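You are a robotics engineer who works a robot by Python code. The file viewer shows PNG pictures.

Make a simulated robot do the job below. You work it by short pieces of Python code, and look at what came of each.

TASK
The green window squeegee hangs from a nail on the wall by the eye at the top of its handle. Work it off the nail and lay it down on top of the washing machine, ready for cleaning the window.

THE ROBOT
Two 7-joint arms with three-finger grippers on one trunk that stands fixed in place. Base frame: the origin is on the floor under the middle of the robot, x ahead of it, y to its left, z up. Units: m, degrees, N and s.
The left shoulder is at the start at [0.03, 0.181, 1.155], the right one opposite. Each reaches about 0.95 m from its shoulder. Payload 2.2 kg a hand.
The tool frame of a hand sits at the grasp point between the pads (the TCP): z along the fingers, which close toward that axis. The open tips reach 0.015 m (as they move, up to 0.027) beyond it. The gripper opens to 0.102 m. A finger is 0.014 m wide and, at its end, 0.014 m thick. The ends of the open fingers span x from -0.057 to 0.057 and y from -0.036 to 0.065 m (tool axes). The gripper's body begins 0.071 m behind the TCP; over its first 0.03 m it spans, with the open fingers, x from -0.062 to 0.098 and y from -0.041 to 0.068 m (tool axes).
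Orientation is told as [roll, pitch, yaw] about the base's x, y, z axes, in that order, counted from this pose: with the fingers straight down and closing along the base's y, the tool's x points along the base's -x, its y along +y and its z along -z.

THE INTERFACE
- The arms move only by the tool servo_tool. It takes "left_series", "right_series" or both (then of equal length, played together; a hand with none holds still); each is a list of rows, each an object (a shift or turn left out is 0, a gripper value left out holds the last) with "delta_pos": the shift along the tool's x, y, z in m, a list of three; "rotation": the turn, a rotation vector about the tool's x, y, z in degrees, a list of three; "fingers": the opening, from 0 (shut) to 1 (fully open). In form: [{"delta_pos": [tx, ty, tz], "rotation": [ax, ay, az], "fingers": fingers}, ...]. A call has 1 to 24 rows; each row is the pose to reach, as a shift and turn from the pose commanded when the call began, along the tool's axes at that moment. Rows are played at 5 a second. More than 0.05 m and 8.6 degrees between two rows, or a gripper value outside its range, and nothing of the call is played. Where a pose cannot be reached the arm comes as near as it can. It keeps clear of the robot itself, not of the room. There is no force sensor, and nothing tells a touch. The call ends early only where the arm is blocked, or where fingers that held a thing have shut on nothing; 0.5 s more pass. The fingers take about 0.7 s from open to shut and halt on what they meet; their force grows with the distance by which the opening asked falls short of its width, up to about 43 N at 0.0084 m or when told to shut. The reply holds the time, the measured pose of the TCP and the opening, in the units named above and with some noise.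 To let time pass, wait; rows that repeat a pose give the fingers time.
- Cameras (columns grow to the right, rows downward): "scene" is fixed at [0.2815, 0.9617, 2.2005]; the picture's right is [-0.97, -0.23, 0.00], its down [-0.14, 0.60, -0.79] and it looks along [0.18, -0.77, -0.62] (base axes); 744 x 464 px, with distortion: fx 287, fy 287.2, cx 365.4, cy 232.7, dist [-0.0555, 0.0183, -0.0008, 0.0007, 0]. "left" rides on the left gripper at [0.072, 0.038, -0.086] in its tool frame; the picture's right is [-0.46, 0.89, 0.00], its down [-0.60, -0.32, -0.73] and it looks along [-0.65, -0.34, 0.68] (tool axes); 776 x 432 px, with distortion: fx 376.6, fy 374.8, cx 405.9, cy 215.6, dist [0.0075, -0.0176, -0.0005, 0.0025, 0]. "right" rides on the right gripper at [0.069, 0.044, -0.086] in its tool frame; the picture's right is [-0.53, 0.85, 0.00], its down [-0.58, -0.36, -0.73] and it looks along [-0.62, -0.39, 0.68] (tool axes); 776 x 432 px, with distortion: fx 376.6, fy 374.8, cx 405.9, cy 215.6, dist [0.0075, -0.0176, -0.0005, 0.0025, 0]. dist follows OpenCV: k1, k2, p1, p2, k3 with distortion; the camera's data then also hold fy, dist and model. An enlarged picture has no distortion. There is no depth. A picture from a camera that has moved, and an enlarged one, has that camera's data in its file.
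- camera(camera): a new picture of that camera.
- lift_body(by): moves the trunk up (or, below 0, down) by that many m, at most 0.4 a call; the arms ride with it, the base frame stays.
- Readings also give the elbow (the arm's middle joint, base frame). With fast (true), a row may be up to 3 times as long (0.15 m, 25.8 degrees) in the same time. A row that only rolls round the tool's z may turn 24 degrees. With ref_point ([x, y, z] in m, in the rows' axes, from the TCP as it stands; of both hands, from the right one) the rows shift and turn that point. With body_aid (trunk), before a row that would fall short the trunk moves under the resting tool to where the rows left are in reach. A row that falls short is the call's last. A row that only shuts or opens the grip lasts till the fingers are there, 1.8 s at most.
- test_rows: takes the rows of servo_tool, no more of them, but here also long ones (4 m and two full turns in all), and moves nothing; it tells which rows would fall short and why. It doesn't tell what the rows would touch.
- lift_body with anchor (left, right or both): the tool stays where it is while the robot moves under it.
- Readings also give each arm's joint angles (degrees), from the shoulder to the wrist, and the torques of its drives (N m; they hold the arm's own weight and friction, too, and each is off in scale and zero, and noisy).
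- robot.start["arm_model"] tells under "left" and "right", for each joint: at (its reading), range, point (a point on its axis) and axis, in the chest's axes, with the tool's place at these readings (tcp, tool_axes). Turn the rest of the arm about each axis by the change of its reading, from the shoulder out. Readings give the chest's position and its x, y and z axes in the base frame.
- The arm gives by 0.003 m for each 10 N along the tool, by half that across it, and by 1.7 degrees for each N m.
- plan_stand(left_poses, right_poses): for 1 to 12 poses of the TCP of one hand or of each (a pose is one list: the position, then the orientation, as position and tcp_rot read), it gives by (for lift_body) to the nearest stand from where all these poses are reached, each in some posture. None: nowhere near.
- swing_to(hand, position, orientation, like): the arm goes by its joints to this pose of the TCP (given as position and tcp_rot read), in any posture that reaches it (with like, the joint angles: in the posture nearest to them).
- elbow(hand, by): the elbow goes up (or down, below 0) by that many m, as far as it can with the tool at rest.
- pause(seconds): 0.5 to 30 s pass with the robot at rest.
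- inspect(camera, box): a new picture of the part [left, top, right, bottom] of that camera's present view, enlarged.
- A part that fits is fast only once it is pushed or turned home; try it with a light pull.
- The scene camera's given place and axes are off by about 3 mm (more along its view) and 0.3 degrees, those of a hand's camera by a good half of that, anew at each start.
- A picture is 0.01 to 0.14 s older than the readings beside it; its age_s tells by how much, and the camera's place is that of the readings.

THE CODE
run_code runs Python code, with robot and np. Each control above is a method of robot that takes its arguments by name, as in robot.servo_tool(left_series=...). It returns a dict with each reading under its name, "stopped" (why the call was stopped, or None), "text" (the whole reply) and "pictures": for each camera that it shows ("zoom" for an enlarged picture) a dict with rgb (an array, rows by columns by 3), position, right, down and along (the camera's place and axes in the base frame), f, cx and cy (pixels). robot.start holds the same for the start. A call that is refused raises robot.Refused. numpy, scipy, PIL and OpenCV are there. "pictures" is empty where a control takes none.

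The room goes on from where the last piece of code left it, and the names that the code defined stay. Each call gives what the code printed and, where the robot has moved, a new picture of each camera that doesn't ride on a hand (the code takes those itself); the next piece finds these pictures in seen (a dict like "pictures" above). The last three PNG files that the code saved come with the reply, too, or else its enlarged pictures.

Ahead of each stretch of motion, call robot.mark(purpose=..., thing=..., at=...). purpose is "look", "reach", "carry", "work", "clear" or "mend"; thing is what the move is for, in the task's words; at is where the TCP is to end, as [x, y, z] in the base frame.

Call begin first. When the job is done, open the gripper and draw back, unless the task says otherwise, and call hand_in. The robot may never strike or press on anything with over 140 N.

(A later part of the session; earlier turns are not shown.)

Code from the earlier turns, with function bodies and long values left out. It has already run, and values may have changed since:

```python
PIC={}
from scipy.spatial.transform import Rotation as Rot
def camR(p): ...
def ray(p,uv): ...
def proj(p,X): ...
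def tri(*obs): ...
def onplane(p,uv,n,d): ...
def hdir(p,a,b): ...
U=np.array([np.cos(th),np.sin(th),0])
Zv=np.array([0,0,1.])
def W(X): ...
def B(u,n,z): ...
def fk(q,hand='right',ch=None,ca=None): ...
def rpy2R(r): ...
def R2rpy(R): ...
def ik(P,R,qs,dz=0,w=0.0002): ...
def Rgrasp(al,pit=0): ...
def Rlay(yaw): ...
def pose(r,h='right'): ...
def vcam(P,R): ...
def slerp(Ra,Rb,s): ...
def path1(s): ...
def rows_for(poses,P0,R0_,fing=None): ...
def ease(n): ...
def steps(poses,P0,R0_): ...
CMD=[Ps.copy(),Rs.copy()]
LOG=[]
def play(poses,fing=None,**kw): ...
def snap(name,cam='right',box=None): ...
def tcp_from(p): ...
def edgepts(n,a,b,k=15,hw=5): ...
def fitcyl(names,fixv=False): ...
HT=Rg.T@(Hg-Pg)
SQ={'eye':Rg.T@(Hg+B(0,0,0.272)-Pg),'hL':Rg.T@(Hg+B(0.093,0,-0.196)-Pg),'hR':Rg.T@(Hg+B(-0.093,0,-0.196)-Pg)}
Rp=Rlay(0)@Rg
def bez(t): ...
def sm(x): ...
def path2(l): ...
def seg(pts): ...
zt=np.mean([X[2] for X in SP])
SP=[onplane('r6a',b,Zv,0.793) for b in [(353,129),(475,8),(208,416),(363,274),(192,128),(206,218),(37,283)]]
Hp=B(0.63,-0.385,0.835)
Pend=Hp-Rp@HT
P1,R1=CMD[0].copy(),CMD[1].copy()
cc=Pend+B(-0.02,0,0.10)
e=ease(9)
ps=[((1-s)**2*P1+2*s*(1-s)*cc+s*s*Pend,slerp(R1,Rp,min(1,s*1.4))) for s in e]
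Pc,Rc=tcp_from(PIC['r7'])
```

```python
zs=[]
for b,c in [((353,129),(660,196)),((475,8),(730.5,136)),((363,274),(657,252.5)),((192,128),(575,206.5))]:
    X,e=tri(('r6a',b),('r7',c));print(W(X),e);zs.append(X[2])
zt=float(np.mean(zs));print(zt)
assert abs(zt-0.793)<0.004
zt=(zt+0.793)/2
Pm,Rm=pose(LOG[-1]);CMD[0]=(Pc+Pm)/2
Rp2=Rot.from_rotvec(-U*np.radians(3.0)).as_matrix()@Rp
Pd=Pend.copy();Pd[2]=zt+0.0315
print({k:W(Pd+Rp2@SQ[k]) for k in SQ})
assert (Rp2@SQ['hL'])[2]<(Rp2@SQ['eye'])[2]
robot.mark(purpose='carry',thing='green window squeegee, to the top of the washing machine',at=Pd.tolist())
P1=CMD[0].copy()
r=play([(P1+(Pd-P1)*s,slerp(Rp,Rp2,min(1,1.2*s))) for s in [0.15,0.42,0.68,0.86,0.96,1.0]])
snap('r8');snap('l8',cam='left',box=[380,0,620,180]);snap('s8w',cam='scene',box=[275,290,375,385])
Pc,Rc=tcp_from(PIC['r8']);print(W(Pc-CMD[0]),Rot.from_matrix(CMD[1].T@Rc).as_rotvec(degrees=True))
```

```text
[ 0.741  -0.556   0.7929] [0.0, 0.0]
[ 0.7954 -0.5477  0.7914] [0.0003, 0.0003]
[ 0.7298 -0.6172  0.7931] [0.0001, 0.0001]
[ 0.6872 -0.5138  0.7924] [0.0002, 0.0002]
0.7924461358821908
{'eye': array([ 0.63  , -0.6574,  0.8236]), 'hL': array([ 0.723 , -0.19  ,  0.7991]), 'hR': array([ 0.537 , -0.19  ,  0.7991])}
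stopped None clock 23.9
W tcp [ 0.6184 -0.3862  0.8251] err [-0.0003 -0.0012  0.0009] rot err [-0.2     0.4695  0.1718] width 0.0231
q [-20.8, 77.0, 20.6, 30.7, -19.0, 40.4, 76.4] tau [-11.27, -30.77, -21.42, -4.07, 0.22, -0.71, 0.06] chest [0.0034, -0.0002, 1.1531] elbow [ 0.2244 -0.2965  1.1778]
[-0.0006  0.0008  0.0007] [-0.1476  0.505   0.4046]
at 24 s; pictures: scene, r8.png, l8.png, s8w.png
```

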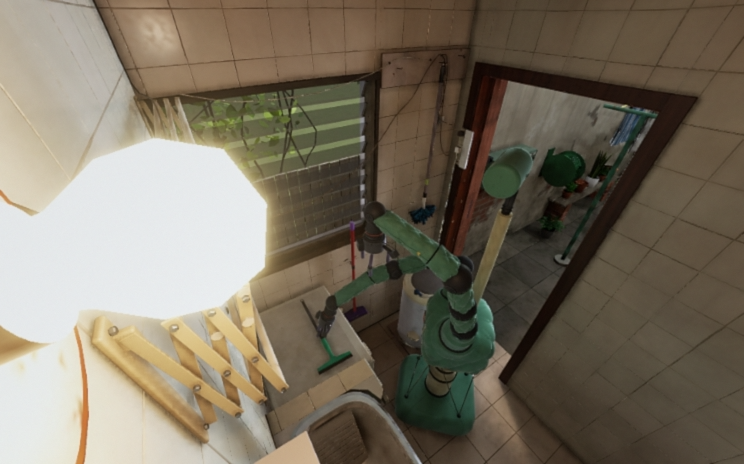

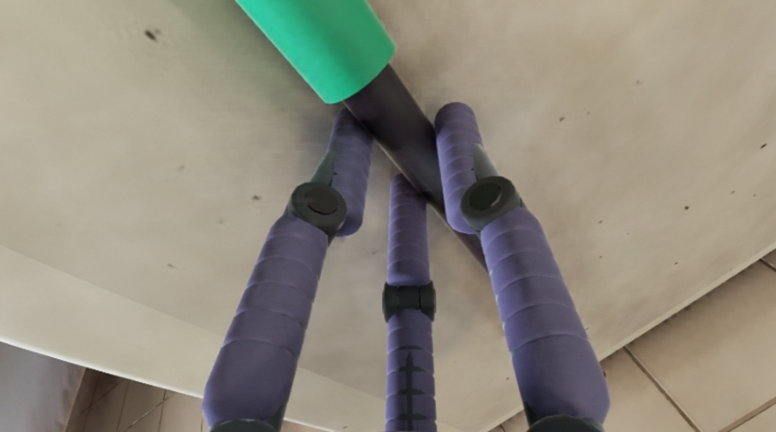

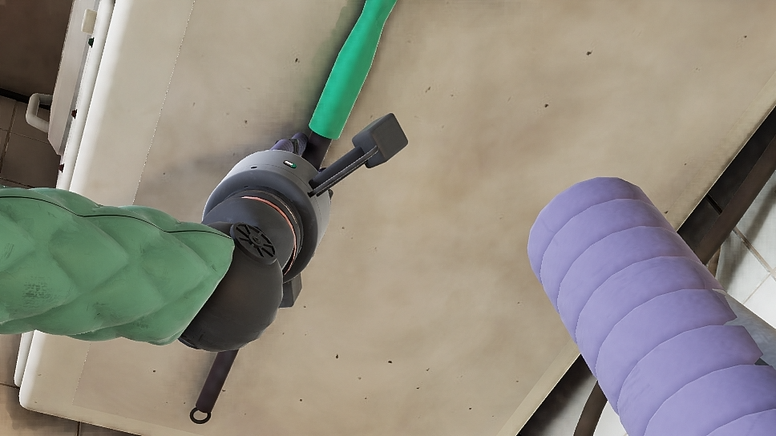

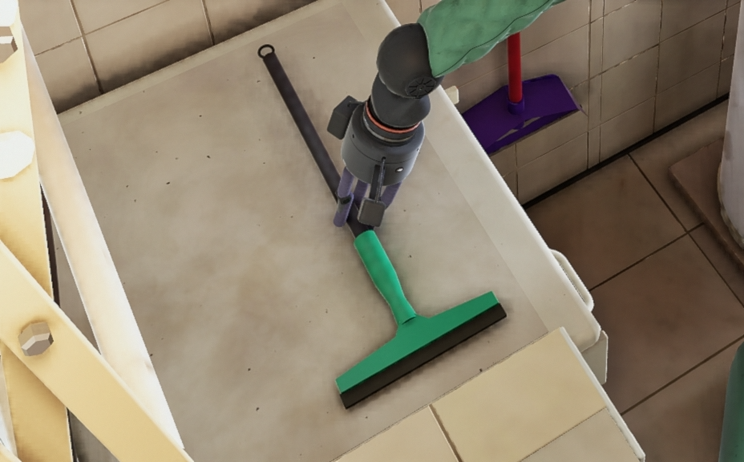

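```python
Pup=Pd+B(-0.05,0,0.18)
robot.mark(purpose='clear',thing='green window squeegee',at=Pup.tolist())
ps=[(Pd+B(0,0,z),Rp2) for z in [0.0002,0.0006,0.0012,0.002]];fg=[0.31,0.38,0.44,0.47]
e=ease(8)
for s in e:
    ps.append((Pd+B(-0.05*s*s,0,0.002+0.178*s),Rp2));fg.append(min(1,0.47+0.75*s))
r=play(ps,fing=fg)
snap('r9');snap('l9',cam='left',box=[330,0,720,230]);snap('s9w',cam='scene',box=[275,290,375,385])
```

```text
stopped None clock 27.3
W tcp [ 0.5657 -0.3845  1.0035] err [-0.003   0.0005 -0.0007] rot err [-0.2    -0.1878 -0.0687] width 0.0999
q [-24.5, 46.8, 28.3, 49.5, -19.3, 44.9, 79.1] tau [-10.07, -28.13, -21.82, -3.71, 0.2, -0.67, 0.11] chest [0.0032, -0.0003, 1.153] elbow [ 0.1622 -0.3017  1.3317]
at 27 s; pictures: scene, r9.png, l9.png, s9w.png
```

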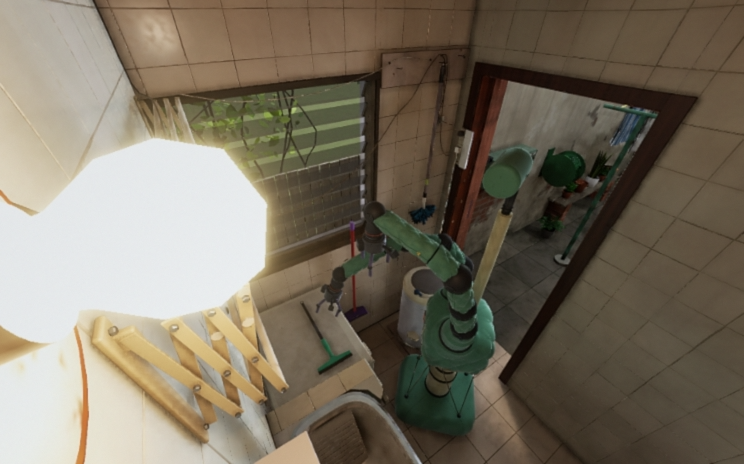

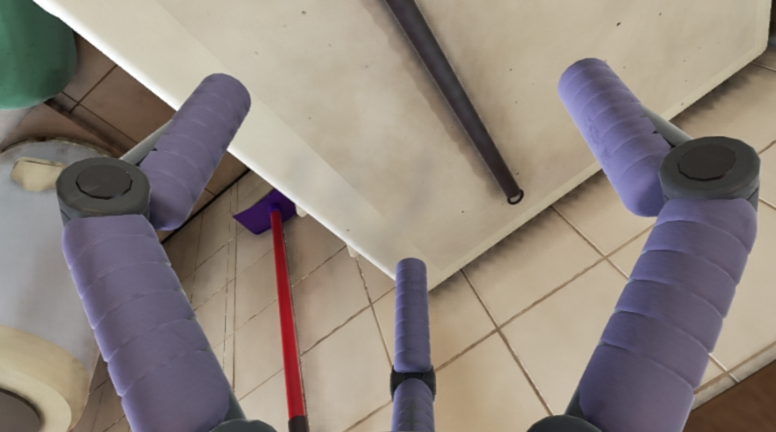

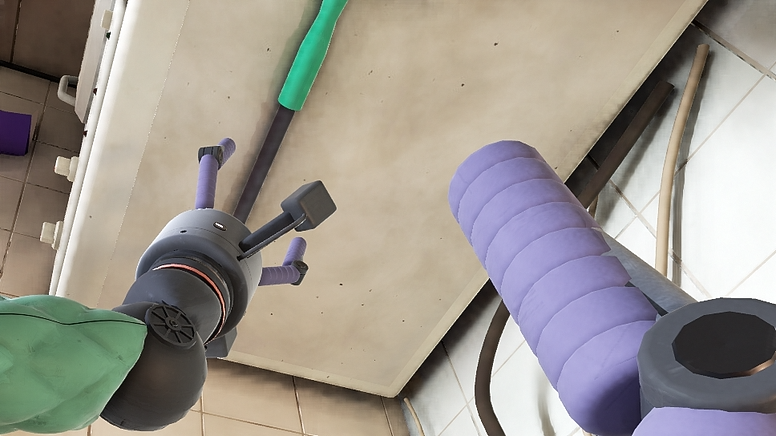

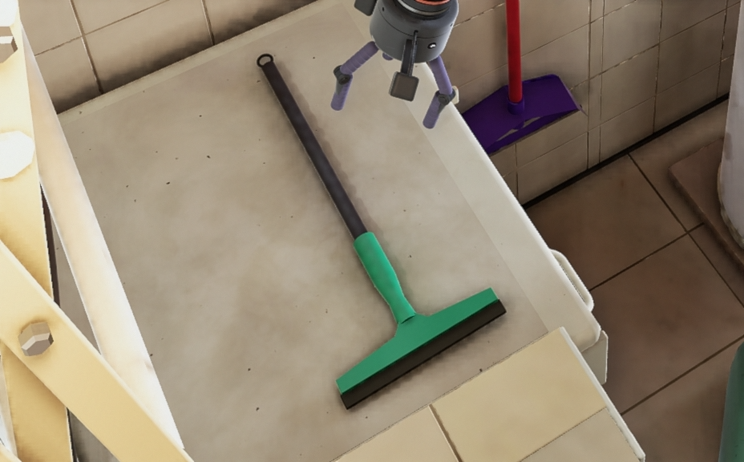

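Request:
hand_in()

```text
Handed in.
```

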